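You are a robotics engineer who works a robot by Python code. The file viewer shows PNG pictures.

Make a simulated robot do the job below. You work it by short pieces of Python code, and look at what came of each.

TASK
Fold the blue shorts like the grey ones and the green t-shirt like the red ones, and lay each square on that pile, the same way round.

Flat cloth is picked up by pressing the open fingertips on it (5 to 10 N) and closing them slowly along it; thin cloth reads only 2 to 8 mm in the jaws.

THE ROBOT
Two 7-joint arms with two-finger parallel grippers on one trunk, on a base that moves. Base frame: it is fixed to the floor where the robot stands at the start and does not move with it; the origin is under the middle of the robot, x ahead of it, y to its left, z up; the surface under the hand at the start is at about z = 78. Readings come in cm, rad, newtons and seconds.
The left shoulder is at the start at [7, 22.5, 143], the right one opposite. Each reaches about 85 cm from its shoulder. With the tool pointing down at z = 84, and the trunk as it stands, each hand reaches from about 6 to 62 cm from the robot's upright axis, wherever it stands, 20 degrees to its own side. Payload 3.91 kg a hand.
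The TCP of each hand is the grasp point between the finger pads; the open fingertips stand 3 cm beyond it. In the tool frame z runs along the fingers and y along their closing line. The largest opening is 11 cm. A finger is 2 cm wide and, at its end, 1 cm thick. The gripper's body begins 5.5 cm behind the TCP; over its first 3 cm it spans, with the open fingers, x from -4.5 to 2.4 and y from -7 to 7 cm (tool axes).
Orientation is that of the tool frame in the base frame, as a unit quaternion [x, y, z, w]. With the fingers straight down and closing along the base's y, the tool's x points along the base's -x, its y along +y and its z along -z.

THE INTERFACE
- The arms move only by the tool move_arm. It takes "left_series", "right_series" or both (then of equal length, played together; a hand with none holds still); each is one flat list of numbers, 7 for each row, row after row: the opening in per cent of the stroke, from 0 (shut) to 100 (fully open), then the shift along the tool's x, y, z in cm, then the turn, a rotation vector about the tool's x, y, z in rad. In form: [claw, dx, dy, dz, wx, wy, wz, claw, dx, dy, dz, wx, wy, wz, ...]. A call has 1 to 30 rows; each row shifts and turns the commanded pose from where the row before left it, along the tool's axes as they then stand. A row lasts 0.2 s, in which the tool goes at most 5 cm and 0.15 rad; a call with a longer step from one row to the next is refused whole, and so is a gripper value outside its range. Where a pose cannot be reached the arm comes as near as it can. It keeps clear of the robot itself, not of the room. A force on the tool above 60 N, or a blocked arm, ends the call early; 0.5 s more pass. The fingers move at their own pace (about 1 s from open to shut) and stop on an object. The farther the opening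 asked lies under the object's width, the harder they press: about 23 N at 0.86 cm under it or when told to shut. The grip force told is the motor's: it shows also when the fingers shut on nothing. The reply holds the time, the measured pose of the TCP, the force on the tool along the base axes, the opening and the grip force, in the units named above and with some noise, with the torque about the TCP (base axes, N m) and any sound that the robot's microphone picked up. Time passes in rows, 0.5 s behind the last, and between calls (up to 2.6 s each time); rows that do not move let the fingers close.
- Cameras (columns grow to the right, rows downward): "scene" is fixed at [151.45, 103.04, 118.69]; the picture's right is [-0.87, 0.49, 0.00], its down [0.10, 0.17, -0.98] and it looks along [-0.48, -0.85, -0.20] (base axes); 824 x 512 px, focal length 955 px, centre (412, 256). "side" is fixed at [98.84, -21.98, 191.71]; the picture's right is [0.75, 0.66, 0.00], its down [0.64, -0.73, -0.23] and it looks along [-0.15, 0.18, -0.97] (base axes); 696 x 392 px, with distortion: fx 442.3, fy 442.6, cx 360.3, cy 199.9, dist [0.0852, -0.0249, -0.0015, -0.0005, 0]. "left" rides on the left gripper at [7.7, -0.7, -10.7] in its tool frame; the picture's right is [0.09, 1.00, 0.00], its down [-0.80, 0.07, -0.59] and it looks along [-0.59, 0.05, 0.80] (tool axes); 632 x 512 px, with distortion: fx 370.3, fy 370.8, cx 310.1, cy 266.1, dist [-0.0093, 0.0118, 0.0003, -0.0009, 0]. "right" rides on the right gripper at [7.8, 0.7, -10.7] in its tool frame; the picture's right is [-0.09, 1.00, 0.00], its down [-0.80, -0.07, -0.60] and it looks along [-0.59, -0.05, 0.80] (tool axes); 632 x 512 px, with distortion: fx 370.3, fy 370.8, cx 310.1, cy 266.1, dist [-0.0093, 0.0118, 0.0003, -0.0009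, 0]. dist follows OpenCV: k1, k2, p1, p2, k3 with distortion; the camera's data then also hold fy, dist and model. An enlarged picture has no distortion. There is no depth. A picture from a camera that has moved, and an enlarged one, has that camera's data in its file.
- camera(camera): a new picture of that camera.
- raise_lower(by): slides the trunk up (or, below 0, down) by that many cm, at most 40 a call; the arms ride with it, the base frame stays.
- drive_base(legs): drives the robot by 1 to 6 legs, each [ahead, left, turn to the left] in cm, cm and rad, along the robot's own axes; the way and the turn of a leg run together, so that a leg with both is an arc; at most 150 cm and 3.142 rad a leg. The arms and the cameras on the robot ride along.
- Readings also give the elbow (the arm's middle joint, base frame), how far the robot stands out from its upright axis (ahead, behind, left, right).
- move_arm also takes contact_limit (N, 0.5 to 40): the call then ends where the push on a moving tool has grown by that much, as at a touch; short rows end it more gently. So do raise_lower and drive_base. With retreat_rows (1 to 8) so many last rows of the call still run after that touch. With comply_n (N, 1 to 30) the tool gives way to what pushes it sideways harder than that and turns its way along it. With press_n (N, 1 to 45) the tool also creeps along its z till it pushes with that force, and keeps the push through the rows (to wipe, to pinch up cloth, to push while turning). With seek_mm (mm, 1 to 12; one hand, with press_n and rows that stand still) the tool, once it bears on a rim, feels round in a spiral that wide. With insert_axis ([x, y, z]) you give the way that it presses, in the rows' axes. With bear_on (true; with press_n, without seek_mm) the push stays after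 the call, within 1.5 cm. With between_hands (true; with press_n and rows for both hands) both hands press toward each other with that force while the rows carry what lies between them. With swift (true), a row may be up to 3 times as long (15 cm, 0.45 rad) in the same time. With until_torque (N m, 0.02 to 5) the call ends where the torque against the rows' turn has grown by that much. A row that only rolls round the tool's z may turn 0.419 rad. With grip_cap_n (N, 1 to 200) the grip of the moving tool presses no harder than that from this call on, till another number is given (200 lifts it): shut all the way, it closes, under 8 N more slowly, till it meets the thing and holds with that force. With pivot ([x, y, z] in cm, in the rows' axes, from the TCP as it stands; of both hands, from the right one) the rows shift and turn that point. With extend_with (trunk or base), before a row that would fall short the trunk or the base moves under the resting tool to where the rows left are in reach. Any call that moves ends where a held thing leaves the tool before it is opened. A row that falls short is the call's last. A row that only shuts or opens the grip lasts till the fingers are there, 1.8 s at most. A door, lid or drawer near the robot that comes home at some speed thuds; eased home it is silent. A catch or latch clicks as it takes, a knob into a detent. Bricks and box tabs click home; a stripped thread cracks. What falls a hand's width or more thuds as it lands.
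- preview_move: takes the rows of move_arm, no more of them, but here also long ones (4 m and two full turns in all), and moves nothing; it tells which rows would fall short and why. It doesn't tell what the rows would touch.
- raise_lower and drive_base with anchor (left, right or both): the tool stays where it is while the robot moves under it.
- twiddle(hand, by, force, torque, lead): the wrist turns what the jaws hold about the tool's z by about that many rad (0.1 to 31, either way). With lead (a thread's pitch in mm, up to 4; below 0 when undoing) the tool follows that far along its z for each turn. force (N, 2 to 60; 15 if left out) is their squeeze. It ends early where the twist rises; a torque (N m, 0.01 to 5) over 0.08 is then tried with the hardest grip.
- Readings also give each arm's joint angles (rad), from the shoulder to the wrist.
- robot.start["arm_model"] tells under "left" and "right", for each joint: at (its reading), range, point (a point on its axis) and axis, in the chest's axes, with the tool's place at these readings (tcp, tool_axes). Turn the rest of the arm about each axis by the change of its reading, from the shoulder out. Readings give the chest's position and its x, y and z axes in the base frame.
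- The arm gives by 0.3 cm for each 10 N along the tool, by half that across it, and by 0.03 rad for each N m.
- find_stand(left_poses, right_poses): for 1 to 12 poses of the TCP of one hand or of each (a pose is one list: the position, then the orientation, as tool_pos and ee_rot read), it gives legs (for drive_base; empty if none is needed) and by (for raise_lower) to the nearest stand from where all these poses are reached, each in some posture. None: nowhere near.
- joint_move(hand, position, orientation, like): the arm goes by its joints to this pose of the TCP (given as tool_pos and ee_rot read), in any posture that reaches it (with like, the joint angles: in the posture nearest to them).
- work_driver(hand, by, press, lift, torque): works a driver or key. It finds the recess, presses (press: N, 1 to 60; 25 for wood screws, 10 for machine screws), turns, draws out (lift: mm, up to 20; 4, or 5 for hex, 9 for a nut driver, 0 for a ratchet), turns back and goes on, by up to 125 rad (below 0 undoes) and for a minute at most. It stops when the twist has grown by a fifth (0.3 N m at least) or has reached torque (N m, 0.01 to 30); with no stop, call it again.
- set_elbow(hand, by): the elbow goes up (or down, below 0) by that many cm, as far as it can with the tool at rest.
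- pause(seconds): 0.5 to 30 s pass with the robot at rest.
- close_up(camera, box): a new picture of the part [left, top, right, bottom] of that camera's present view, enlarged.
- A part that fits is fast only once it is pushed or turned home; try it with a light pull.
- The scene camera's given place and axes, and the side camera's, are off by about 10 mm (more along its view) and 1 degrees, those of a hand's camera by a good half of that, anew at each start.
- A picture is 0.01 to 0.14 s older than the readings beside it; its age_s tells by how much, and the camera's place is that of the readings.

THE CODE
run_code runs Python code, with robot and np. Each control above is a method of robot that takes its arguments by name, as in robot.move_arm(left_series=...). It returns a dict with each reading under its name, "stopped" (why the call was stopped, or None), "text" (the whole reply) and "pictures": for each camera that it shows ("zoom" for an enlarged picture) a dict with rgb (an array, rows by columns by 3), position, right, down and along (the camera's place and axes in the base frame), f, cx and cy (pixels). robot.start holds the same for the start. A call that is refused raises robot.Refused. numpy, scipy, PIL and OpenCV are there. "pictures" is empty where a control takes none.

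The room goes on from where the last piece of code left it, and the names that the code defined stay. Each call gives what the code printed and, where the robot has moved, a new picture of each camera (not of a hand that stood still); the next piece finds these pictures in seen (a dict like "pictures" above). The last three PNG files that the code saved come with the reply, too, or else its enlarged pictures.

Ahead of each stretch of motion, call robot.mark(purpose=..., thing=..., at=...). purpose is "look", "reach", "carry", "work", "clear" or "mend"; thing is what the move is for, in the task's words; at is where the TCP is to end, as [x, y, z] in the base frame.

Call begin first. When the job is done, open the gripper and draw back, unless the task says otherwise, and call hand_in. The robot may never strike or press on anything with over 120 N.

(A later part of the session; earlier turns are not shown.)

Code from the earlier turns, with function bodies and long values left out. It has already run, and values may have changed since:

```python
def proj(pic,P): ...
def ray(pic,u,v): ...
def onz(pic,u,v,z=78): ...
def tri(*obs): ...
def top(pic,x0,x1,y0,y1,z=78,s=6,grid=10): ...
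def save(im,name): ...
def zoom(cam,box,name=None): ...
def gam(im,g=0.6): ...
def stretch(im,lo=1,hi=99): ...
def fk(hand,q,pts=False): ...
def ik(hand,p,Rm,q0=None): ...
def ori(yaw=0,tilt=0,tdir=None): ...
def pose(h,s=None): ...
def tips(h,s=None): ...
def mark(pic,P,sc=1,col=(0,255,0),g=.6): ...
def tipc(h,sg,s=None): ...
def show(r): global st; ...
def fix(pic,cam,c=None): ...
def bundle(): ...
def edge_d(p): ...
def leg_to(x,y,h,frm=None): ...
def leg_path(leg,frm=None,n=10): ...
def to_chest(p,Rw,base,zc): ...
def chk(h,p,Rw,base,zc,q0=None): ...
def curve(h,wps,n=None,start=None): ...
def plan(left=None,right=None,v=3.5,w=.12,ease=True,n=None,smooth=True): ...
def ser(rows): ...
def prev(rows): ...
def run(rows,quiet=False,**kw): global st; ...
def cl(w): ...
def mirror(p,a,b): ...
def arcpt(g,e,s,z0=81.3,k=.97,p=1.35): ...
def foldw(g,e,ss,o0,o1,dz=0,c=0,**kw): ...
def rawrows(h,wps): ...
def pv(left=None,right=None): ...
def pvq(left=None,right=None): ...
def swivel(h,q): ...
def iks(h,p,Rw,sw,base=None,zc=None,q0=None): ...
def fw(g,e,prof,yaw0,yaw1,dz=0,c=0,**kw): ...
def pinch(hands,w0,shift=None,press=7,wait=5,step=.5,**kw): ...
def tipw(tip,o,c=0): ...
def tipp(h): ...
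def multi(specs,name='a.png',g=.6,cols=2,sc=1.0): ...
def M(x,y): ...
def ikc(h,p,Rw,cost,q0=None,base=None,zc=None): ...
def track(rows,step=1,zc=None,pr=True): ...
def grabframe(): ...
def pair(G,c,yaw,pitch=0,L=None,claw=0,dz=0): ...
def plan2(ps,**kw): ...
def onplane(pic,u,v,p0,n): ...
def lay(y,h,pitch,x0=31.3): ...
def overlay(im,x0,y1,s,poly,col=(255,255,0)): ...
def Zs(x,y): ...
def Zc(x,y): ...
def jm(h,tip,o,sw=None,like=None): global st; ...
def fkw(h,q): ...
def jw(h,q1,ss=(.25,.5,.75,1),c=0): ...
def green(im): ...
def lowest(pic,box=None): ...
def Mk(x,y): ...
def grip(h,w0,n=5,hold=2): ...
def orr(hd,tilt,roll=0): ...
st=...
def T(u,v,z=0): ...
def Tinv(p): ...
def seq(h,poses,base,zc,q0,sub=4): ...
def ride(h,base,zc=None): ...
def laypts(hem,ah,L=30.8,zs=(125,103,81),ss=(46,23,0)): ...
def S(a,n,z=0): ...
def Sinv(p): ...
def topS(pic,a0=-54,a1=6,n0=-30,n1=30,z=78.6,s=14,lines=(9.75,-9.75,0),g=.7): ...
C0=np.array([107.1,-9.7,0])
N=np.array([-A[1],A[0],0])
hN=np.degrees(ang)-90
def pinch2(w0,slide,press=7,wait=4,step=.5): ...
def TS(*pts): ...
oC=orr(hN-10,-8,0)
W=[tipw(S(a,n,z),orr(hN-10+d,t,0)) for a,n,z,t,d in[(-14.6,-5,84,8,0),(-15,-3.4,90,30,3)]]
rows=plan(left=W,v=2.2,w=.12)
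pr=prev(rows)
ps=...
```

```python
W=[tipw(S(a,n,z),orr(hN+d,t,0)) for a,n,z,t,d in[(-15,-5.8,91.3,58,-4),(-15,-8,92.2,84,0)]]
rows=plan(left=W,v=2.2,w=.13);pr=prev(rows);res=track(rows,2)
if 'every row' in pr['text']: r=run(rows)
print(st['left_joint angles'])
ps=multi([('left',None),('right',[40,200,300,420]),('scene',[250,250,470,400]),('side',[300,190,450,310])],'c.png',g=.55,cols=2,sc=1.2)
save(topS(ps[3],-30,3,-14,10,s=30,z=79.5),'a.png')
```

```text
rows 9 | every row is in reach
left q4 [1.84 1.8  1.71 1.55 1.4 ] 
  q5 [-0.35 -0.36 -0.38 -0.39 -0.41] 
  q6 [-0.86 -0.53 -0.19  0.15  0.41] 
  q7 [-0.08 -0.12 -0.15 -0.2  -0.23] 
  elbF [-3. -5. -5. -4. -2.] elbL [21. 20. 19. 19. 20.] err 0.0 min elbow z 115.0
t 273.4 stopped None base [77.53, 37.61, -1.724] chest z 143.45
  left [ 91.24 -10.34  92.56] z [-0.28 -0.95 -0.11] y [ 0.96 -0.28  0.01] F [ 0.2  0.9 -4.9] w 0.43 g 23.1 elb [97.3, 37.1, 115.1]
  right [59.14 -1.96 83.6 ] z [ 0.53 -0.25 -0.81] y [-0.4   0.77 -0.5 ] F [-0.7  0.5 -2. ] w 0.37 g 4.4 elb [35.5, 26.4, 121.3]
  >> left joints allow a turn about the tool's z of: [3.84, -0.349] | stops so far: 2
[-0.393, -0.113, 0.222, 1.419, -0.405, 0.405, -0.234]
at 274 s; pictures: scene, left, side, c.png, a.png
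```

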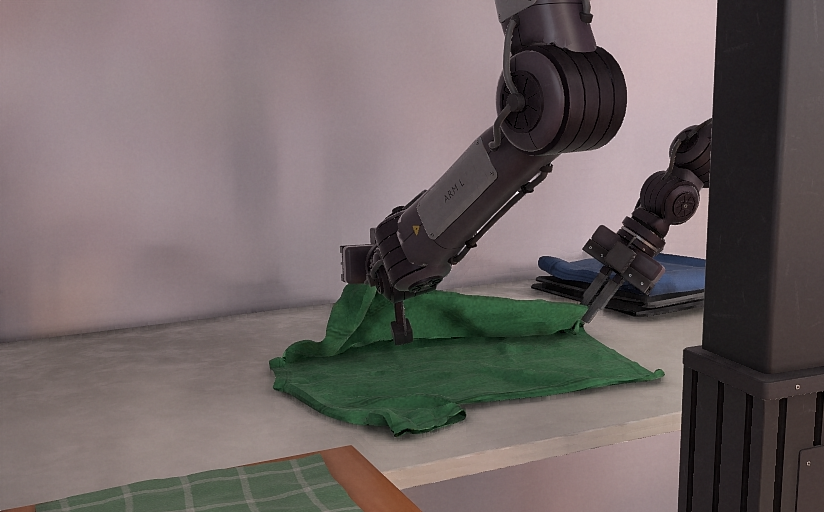

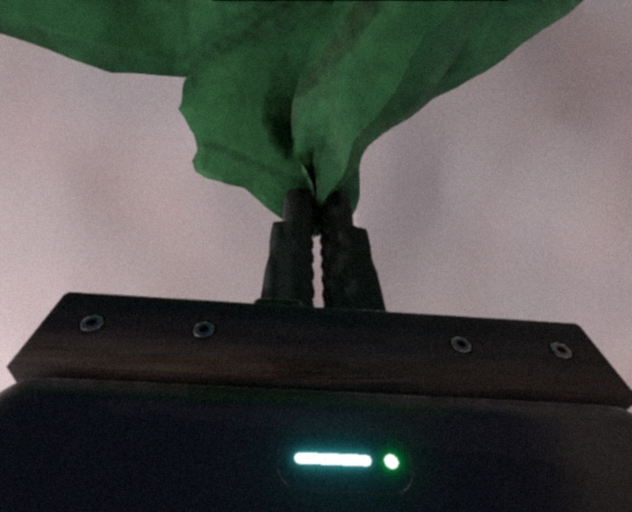

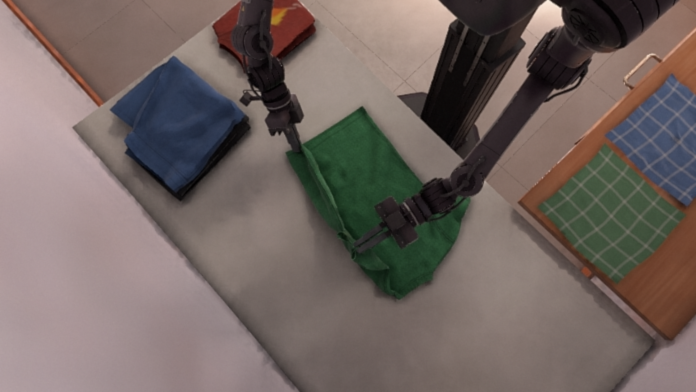

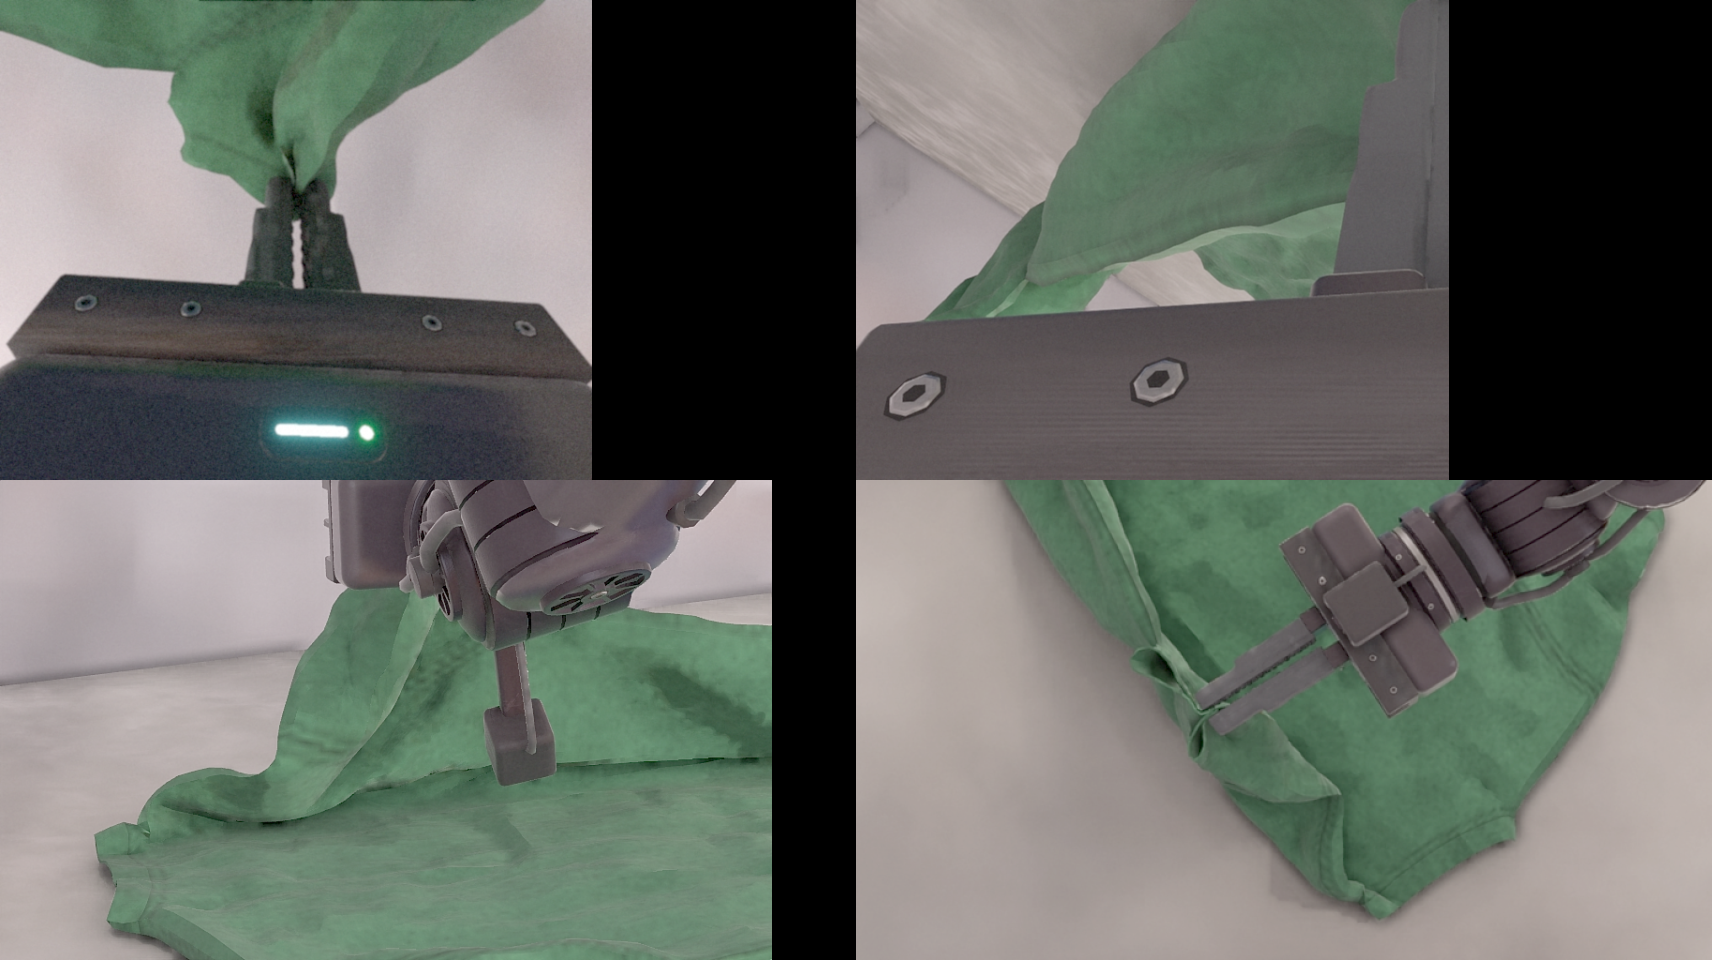

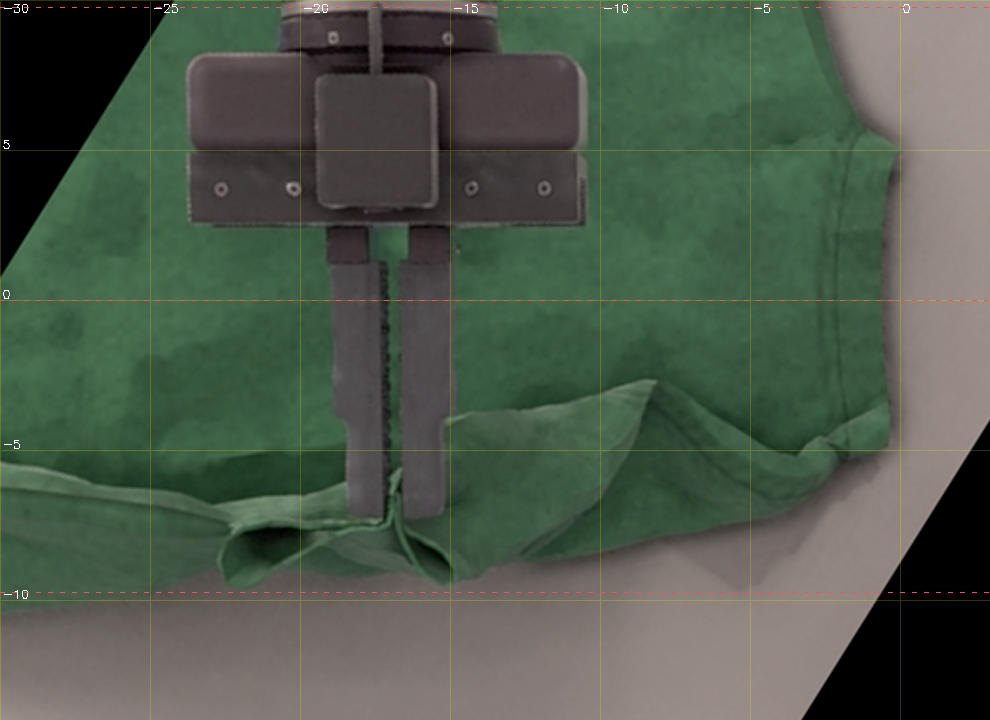

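```python
W=[tipw(S(a,n,z),orr(hN+d,t,0)) for a,n,z,t,d in[(-14.6,-12.5,90.6,72,0),(-14.2,-16.5,87.6,58,0)]]
rows=plan(left=W,v=2.2,w=.13);pr=prev(rows)
if 'every row' in pr['text']: r=run(rows)
ps=multi([('left',None),('right',[40,200,300,420]),('scene',[250,250,470,400]),('side',[290,190,450,320])],'c.png',g=.55,cols=2,sc=1.2)
save(topS(ps[3],-30,3,-20,8,s=28,z=79.5),'a.png')
```

```text
rows 6 | every row is in reach
t 275.4 stopped None base [77.53, 37.61, -1.724] chest z 143.45
  left [ 89.55 -19.06  89.15] z [-0.24 -0.81 -0.53] y [ 0.96 -0.28 -0.  ] F [-2.7  0.  -3.3] w 0.43 g 23.1 elb [95.9, 29.5, 113.6]
  right [59.15 -1.94 83.6 ] z [ 0.53 -0.25 -0.81] y [-0.4   0.77 -0.5 ] F [ 0.   0.2 -2.2] w 0.37 g 4.7 elb [35.5, 26.5, 121.3]
  >> left joints allow a turn about the tool's z of: [4.887, -0.175] | stops so far: 2
at 276 s; pictures: scene, left, side, c.png, a.png
```

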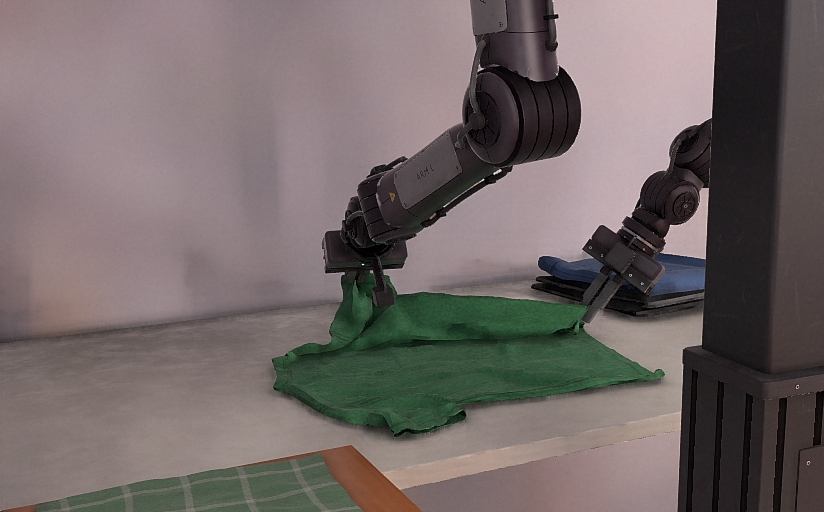

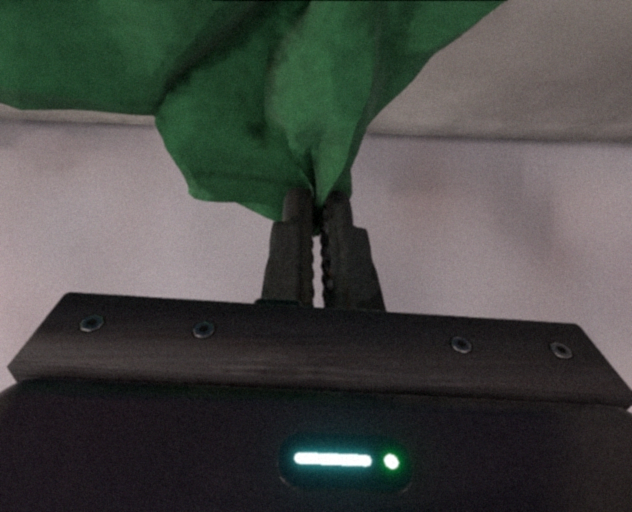

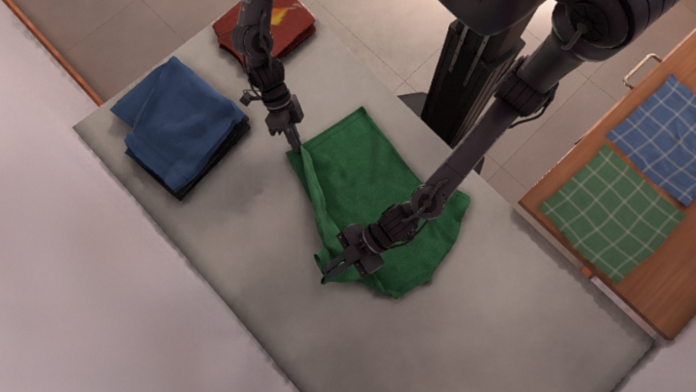

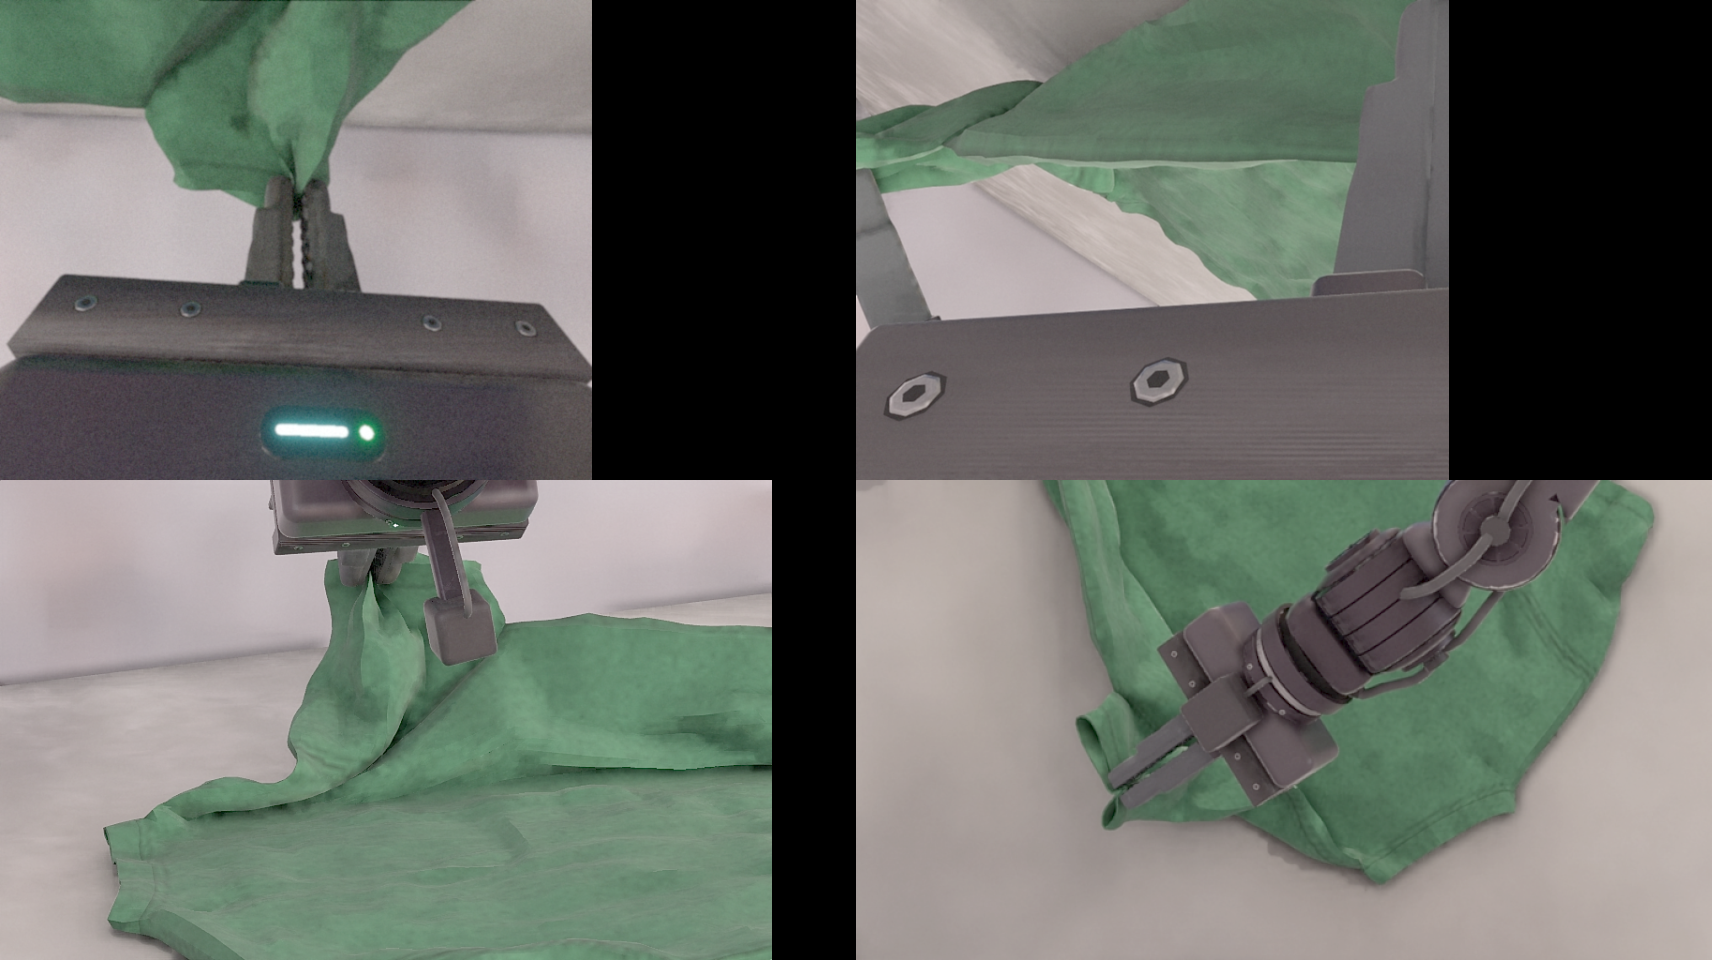

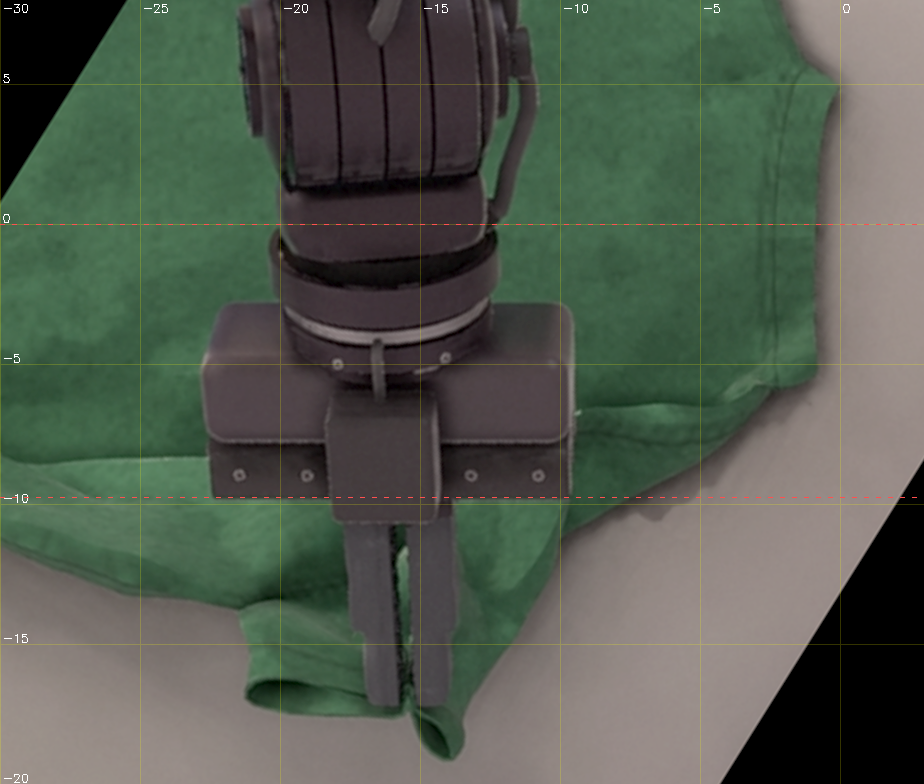

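```python
W=[tipw(S(a,n,z),orr(hN+d,t,0)) for a,n,z,t,d in[(-13.6,-20,85.3,46,4),(-13.2,-22.8,82.3,34,8)]]
rows=plan(left=W,v=2.0,w=.13);pr=prev(rows);track(rows,2)
if 'every row' in pr['text']: r=run(rows)
ps=multi([('left',None),('right',[0,150,300,400]),('scene',[250,250,470,400]),('side',[280,190,440,330])],'c.png',g=.55,cols=2,sc=1.2)
save(topS(ps[3],-30,3,-28,8,s=24,z=79.2),'a.png')
```

```text
rows 6 | every row is in reach
left q4 [1.31 1.18 0.94] 
  q5 [-0.19 -0.05  0.08] 
  q6 [-0.29 -0.46 -0.57] 
  q7 [-0.2  -0.22 -0.21] 
  elbF [ 7. 11. 17.] elbL [19. 19. 19.] err 0.0 min elbow z 113.6
t 277.3 stopped None base [77.53, 37.61, -1.724] chest z 143.45
  left [ 88.23 -26.26  84.74] z [-0.08 -0.55 -0.83] y [ 0.99 -0.14  0.  ] F [-3.5  2.5 -2.4] w 0.43 g 23.1 elb [93.6, 17.09, 115.6]
  right [59.19 -1.98 83.6 ] z [ 0.53 -0.25 -0.81] y [-0.4   0.77 -0.5 ] F [ 0.6 -0.2 -4.7] w 0.37 g 4.7 elb [35.5, 26.5, 121.3]
  >> left joints allow a turn about the tool's z of: [5.585, 0.0] | stops so far: 2
at 278 s; pictures: scene, left, side, c.png, a.png
```

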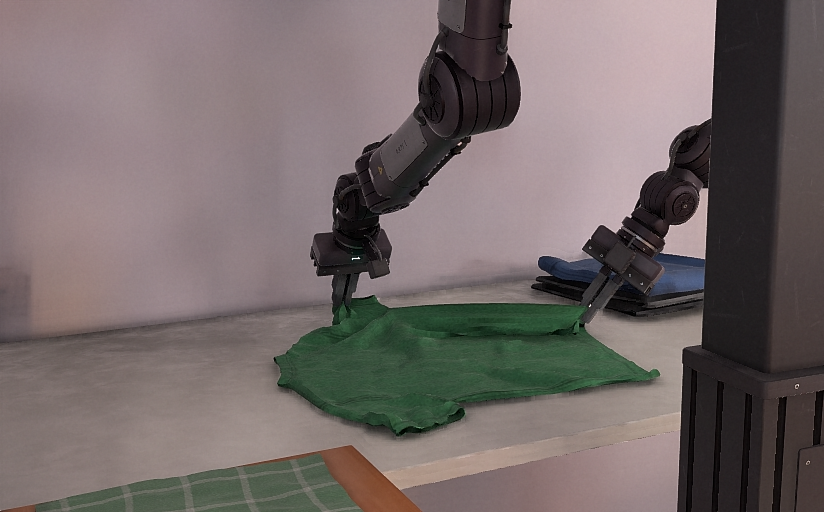

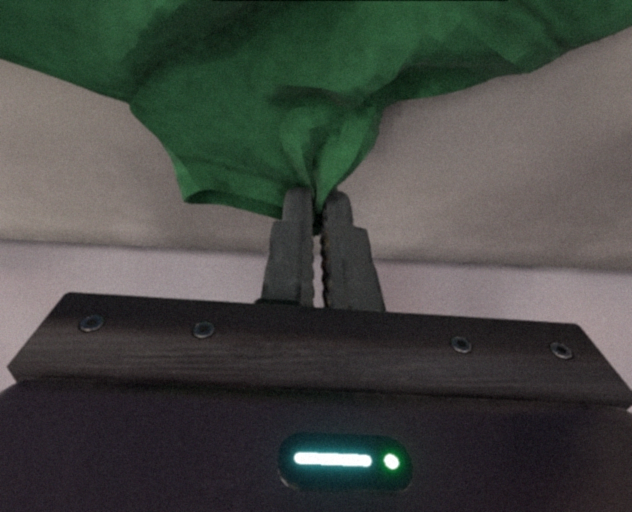

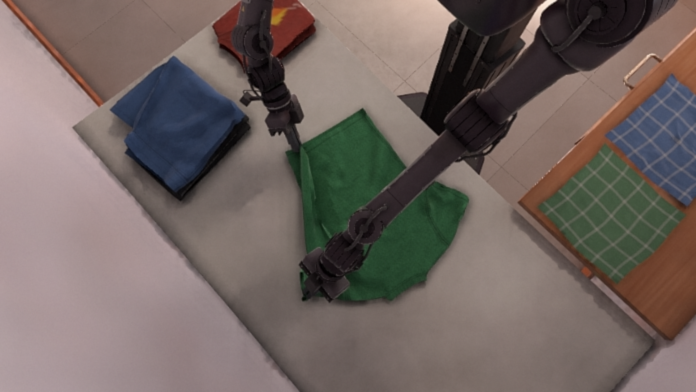

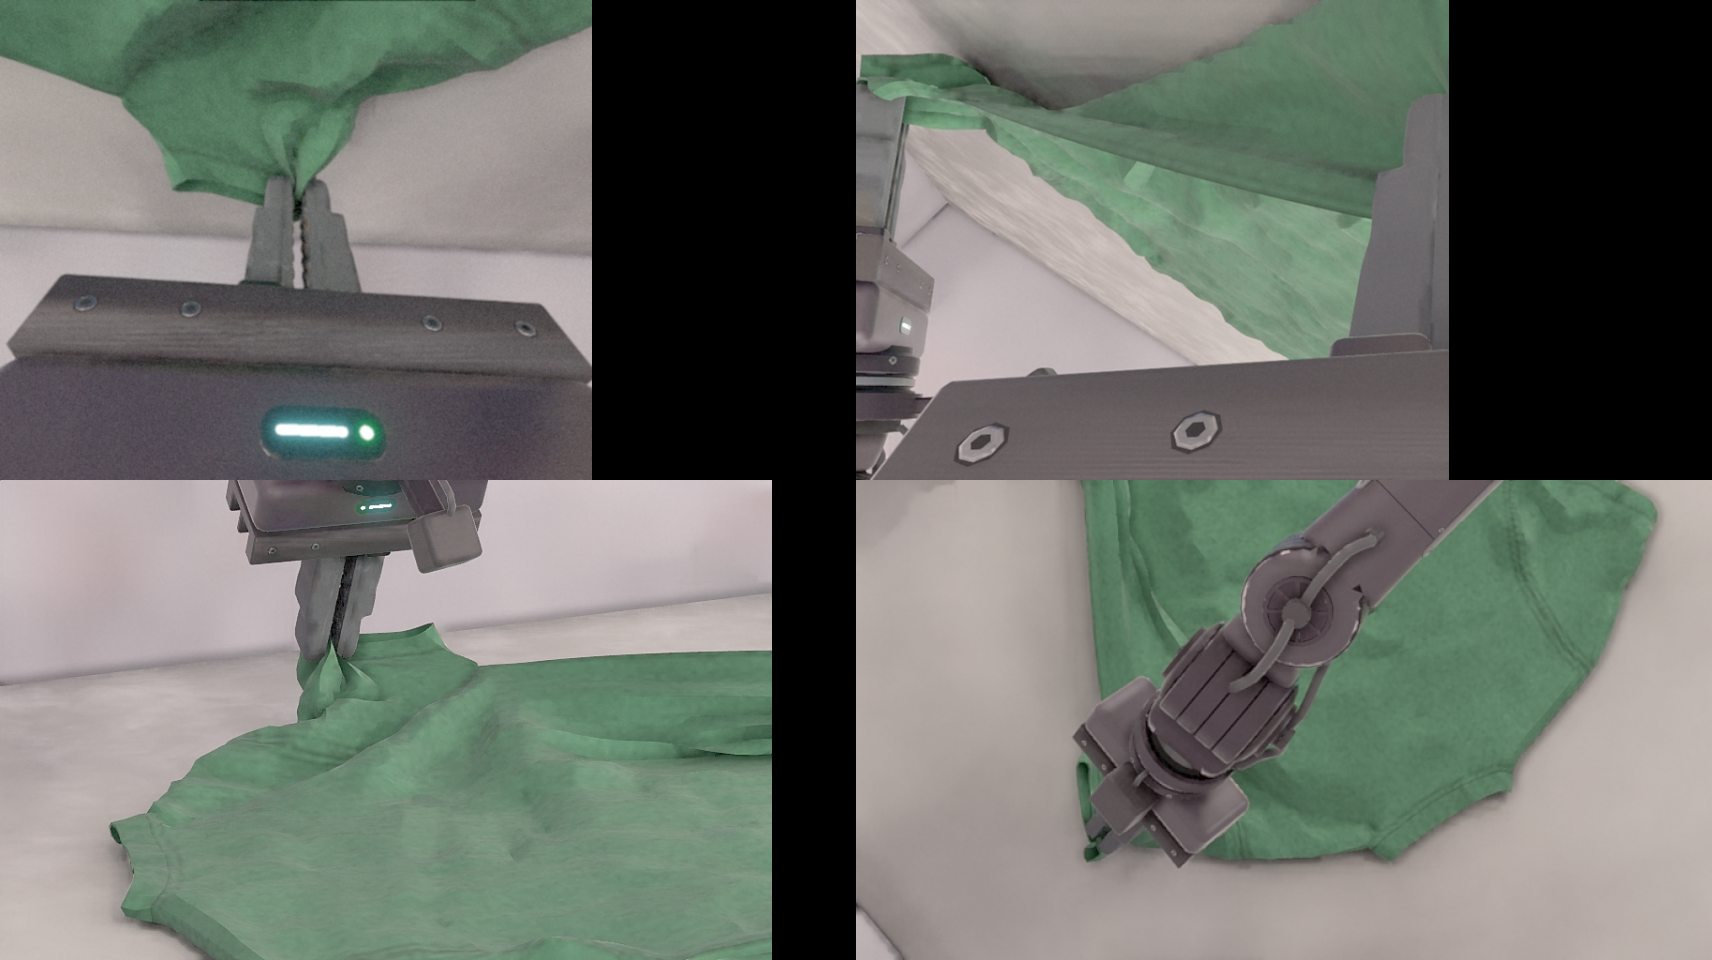

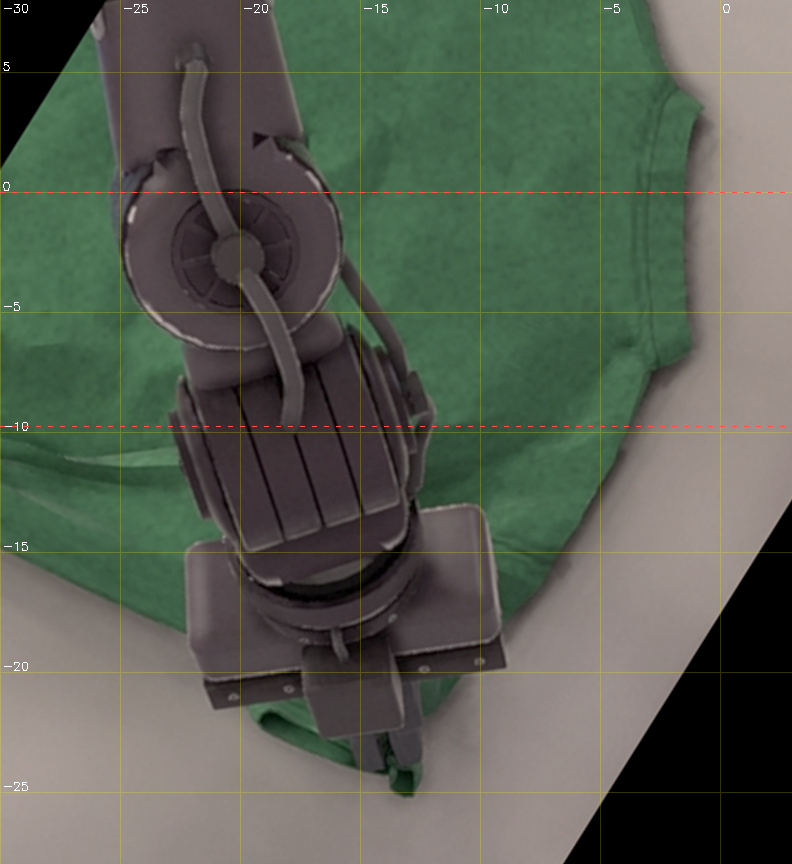

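```python
pS=fix(zoom('side',[250,90,490,320]),'side');save(topS(pS,s=18),'a.png')
```

```text
at 278 s; pictures: a.png
```

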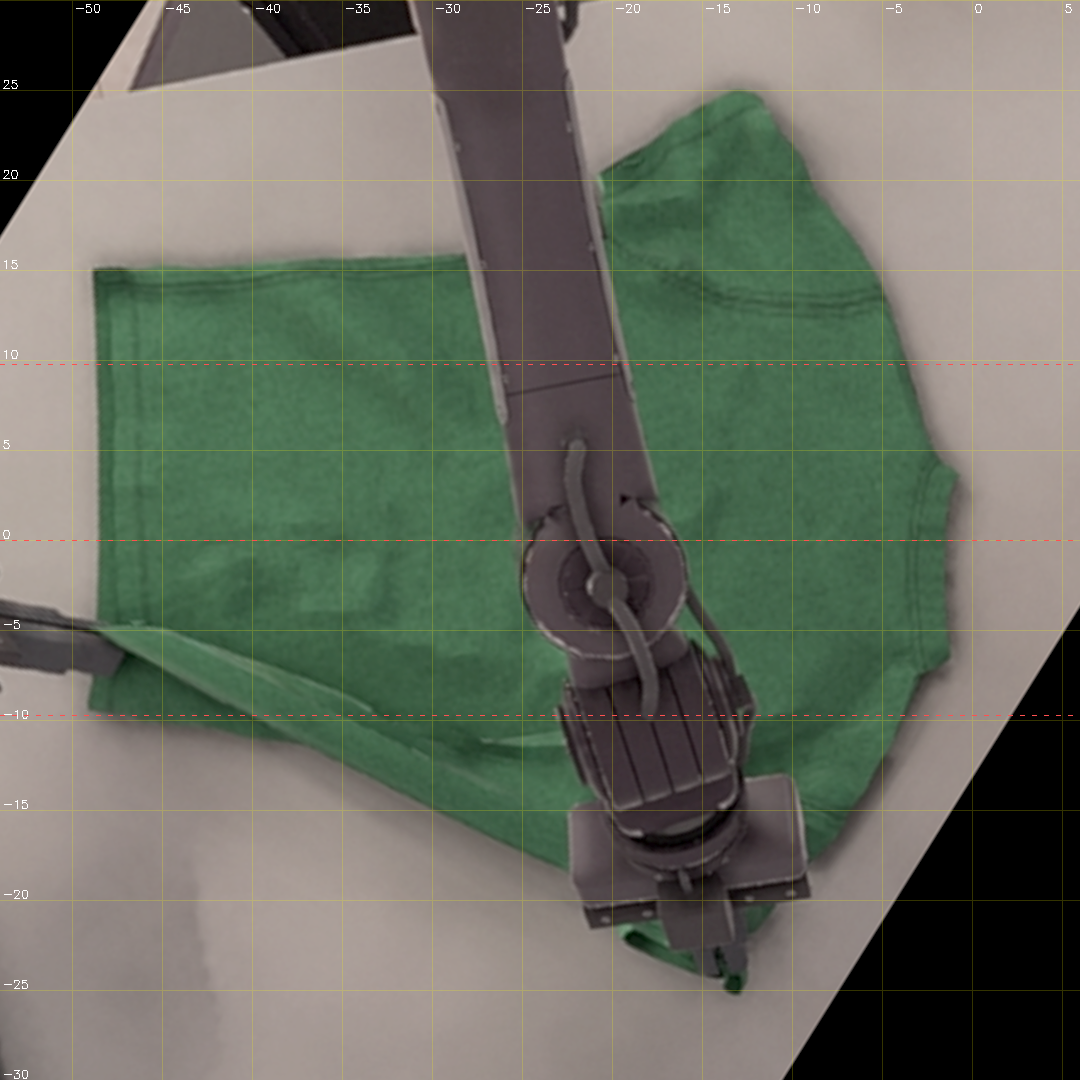

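```python
robot.mark(purpose='work',thing='far sleeve of the green t-shirt',at=[float(x) for x in S(-13.5,-0.5,87)])
WL=[tipw(S(a,n,z),orr(hN+d,t,0)) for a,n,z,t,d in[(-13.2,-19.5,86.3,50,6),(-13.2,-15,89.6,68,3),(-13.2,-10.5,90.4,80,0),(-13.3,-6,88.4,77,0),(-13.5,-3,86.0,67,0)]]
tr=tipp('right');oR=pose('right')[1];WR=[tipw(tr-N*s,oR) for s in(.2,.4,.6,.8,1.0)]
rows=plan(left=WL,right=WR,v=2.2,w=.13);pr=prev(rows);track({'left':rows['left']},2)
if 'every row' in pr['text']: r=run(rows)
ps=multi([('left',None),('right',[0,150,300,400]),('scene',[250,250,470,400]),('side',[290,190,450,320])],'c.png',g=.55,cols=2,sc=1.2)
save(topS(ps[3],-30,3,-18,10,s=28,z=79.2,lines=(-11,-1.2,8.55)),'a.png')
```

```text
rows 13 | every row is in reach
left q4 [0.96 1.22 1.35 1.36 1.36 1.39 1.46] 
  q5 [ 0.08 -0.03 -0.17 -0.28 -0.34 -0.34 -0.32] 
  q6 [-0.56 -0.4  -0.15  0.15  0.33  0.32  0.16] 
  q7 [-0.21 -0.2  -0.18 -0.16 -0.16 -0.16 -0.15] 
  elbF [16. 10.  5.  1. -1. -3. -5.] elbL [19. 19. 19. 20. 21. 21. 21.] err 0.0 min elbow z 113.6
t 280.6 stopped None base [77.53, 37.61, -1.724] chest z 143.49
  left [94.18 -6.16 87.12] z [-0.26 -0.89 -0.38] y [ 0.96 -0.28  0.  ] F [ 0.9 -1.1 -3.8] w 0.43 g 22.9 elb [98.8, 39.3, 116.0]
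  right [58.87 -2.87 83.55] z [ 0.53 -0.25 -0.81] y [-0.4   0.77 -0.5 ] F [ 0.3  3.1 -1. ] w 0.37 g 4.8 elb [35.9, 25.7, 121.3]
  >> left joints allow a turn about the tool's z of: [4.014, -0.349] | right joints allow a turn about the tool's z of: [4.887, -3.142] | stops so far: 2
at 281 s; pictures: scene, right, left, side, c.png, a.png
```

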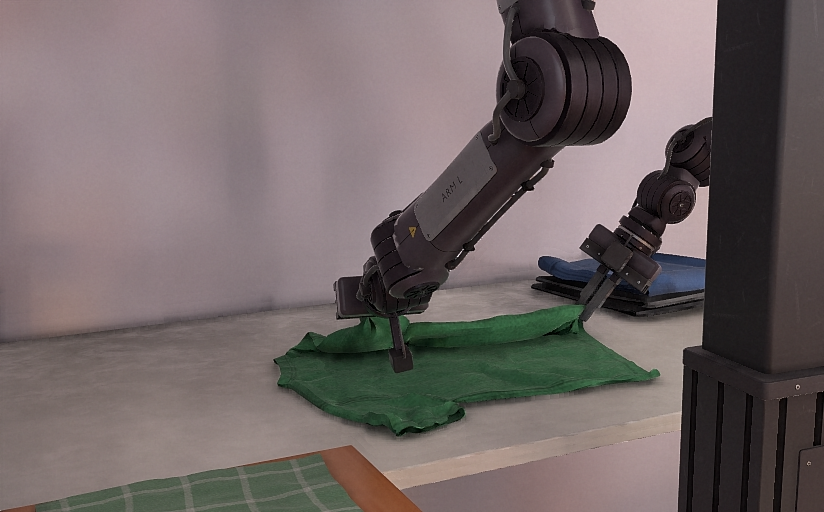

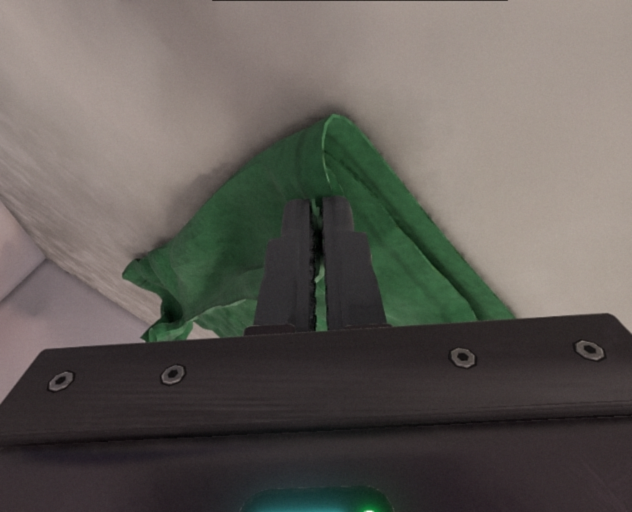

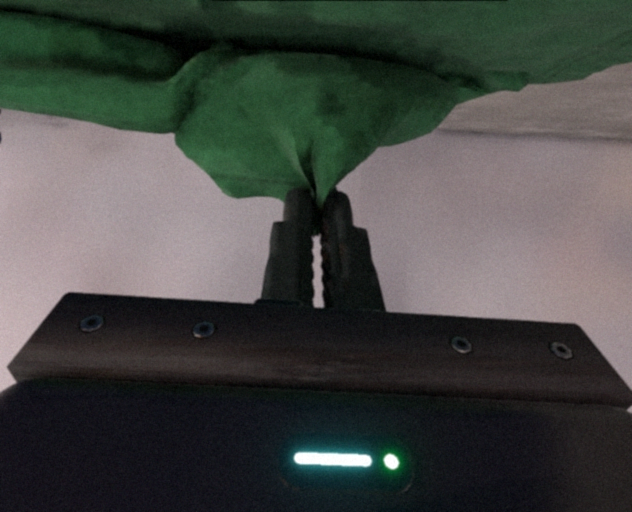

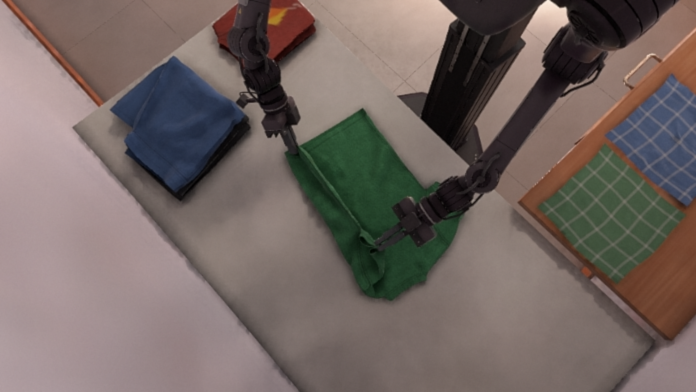

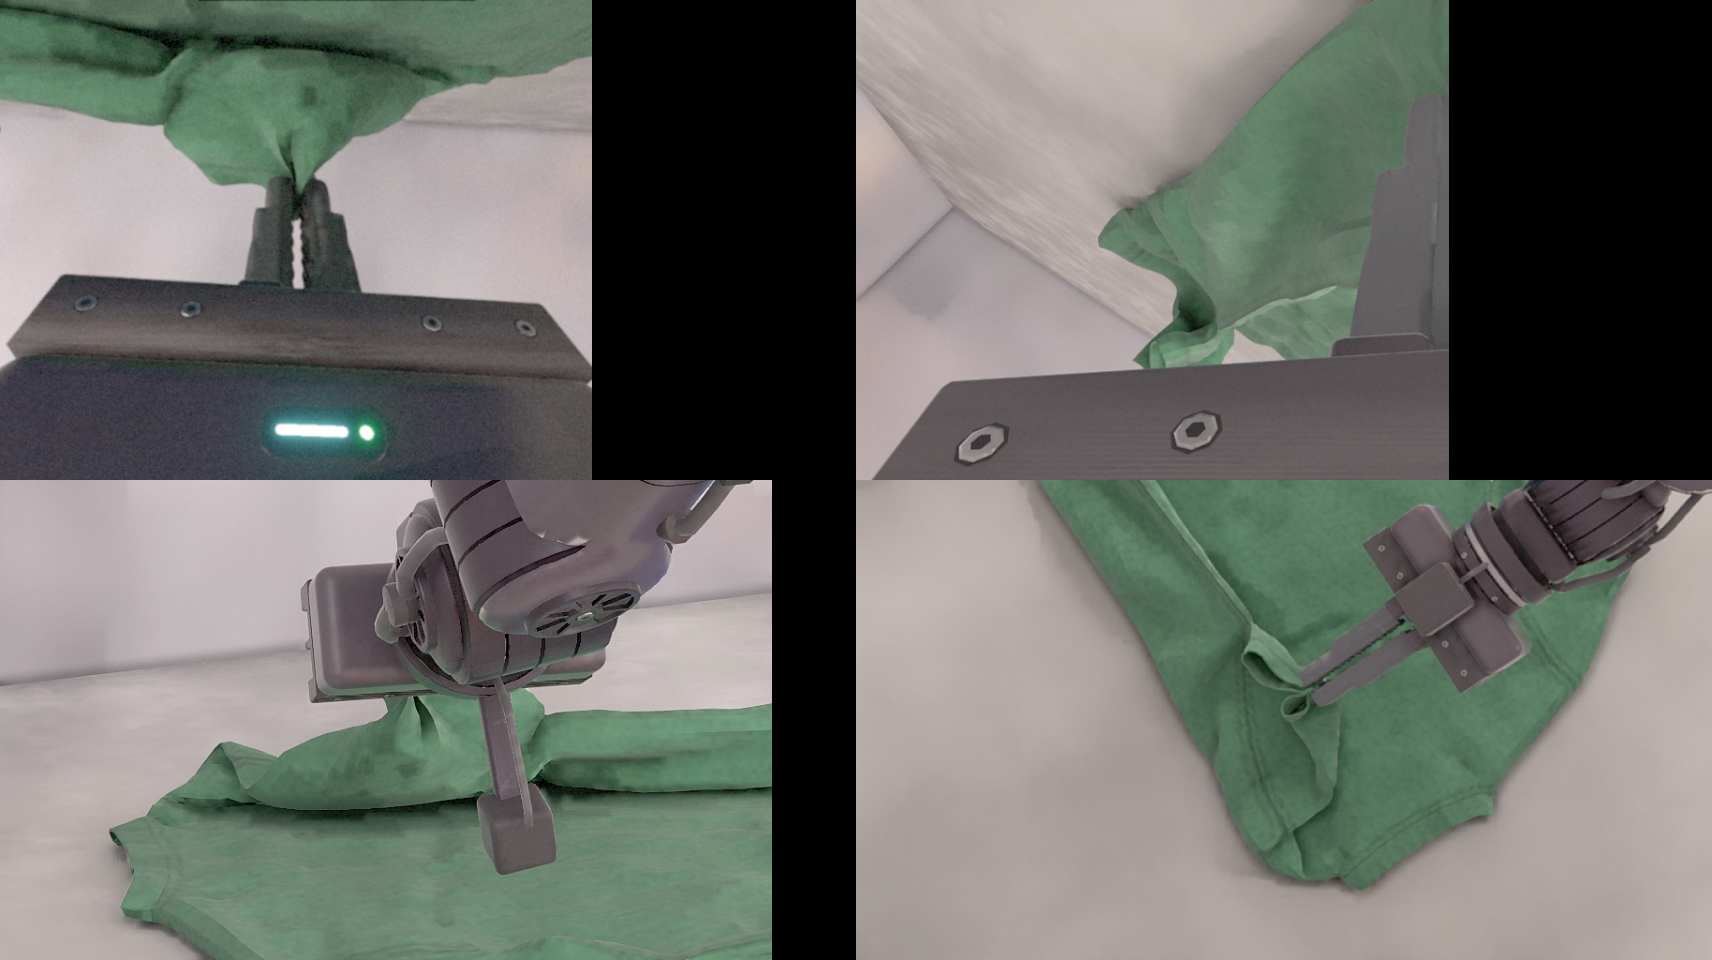

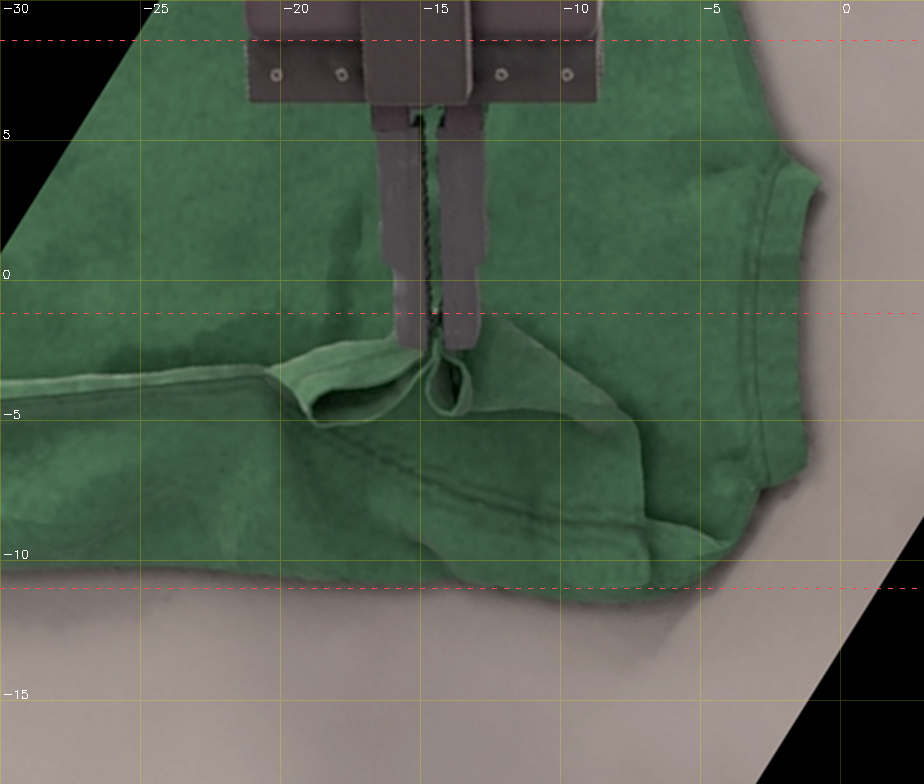

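```python
p,u,v=M(503,873);o,d=ray(p,u,v);pL,RL=pose('left')
for nn in(13,14,15,16,17):
    t=((C0+nn*N-o)@N)/(d@N);q=o+t*d;print(nn,Sinv(q),q[2],RL.inv().apply(q-pL))
print(Sinv(pL+RL.apply([7.7,-.7,-10.7])),(pL+RL.apply([7.7,-.7,-10.7]))[2])
```

```text
13 [-13.98  13.  ] 81.80044963857549 [  9.96  -0.62 -10.2 ]
14 [-13.75  14.  ] 82.13672619183382 [ 10.03  -0.39 -11.25]
15 [-13.52  15.  ] 82.47300274509215 [ 10.1   -0.16 -12.31]
16 [-13.29  16.  ] 82.80927929835048 [ 10.17   0.07 -13.36]
17 [-13.07  17.  ] 83.1455558516088 [ 10.24   0.29 -14.41]
[-14.07  12.6 ] 84.07737424569419
at 281 s; pictures: none, as the robot has not moved
```

```python
o1=orr(hN,66,0)
r1=plan(left=[tipw(S(-13.8,0.8,85.5),o1)],v=1.5,ease=False)['left']
rows={'left':np.vstack([r1,[[cl(2.5),0,0,0,0,0,0]]*2])}
r=run(rows,quiet=True)
robot.mark(purpose='clear',thing='far sleeve of the green t-shirt',at=[float(x) for x in S(-13.5,10,93)])
rows=plan(left=[tipw(S(-13.8,4,87),o1,cl(3)),tipw(S(-13.5,9,90.5),orr(hN,45,25),cl(3.6))],v=2.5,w=.14);pr=prev(rows)
if 'every row' in pr['text']: r=run(rows)
ps=multi([('left',None),('right',[0,150,300,400]),('scene',[250,250,470,400]),('side',[290,190,450,320])],'c.png',g=.55,cols=2,sc=1.2)
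save(topS(ps[3],-30,3,-18,10,s=28,z=79.2,lines=(-11,-1.2,8.55)),'a.png')
```

```text
rows 7 | every row is in reach
t 284.9 stopped None base [77.53, 37.61, -1.724] chest z 143.46
  left [97.23  4.77 92.6 ] z [-0.2  -0.68 -0.71] y [ 0.79 -0.54  0.3 ] F [-1.6  1.5 -3.5] w 3.53 g 0.0 elb [101.7, 49.3, 123.3]
  right [58.88 -2.9  83.59] z [ 0.53 -0.25 -0.81] y [-0.4   0.77 -0.5 ] F [ 1.7  1.8 -2.6] w 0.37 g 4.9 elb [35.9, 25.7, 121.3]
  >> left joints allow a turn about the tool's z of: [3.142, -0.524] | stops so far: 2
at 285 s; pictures: scene, left, side, c.png, a.png
```

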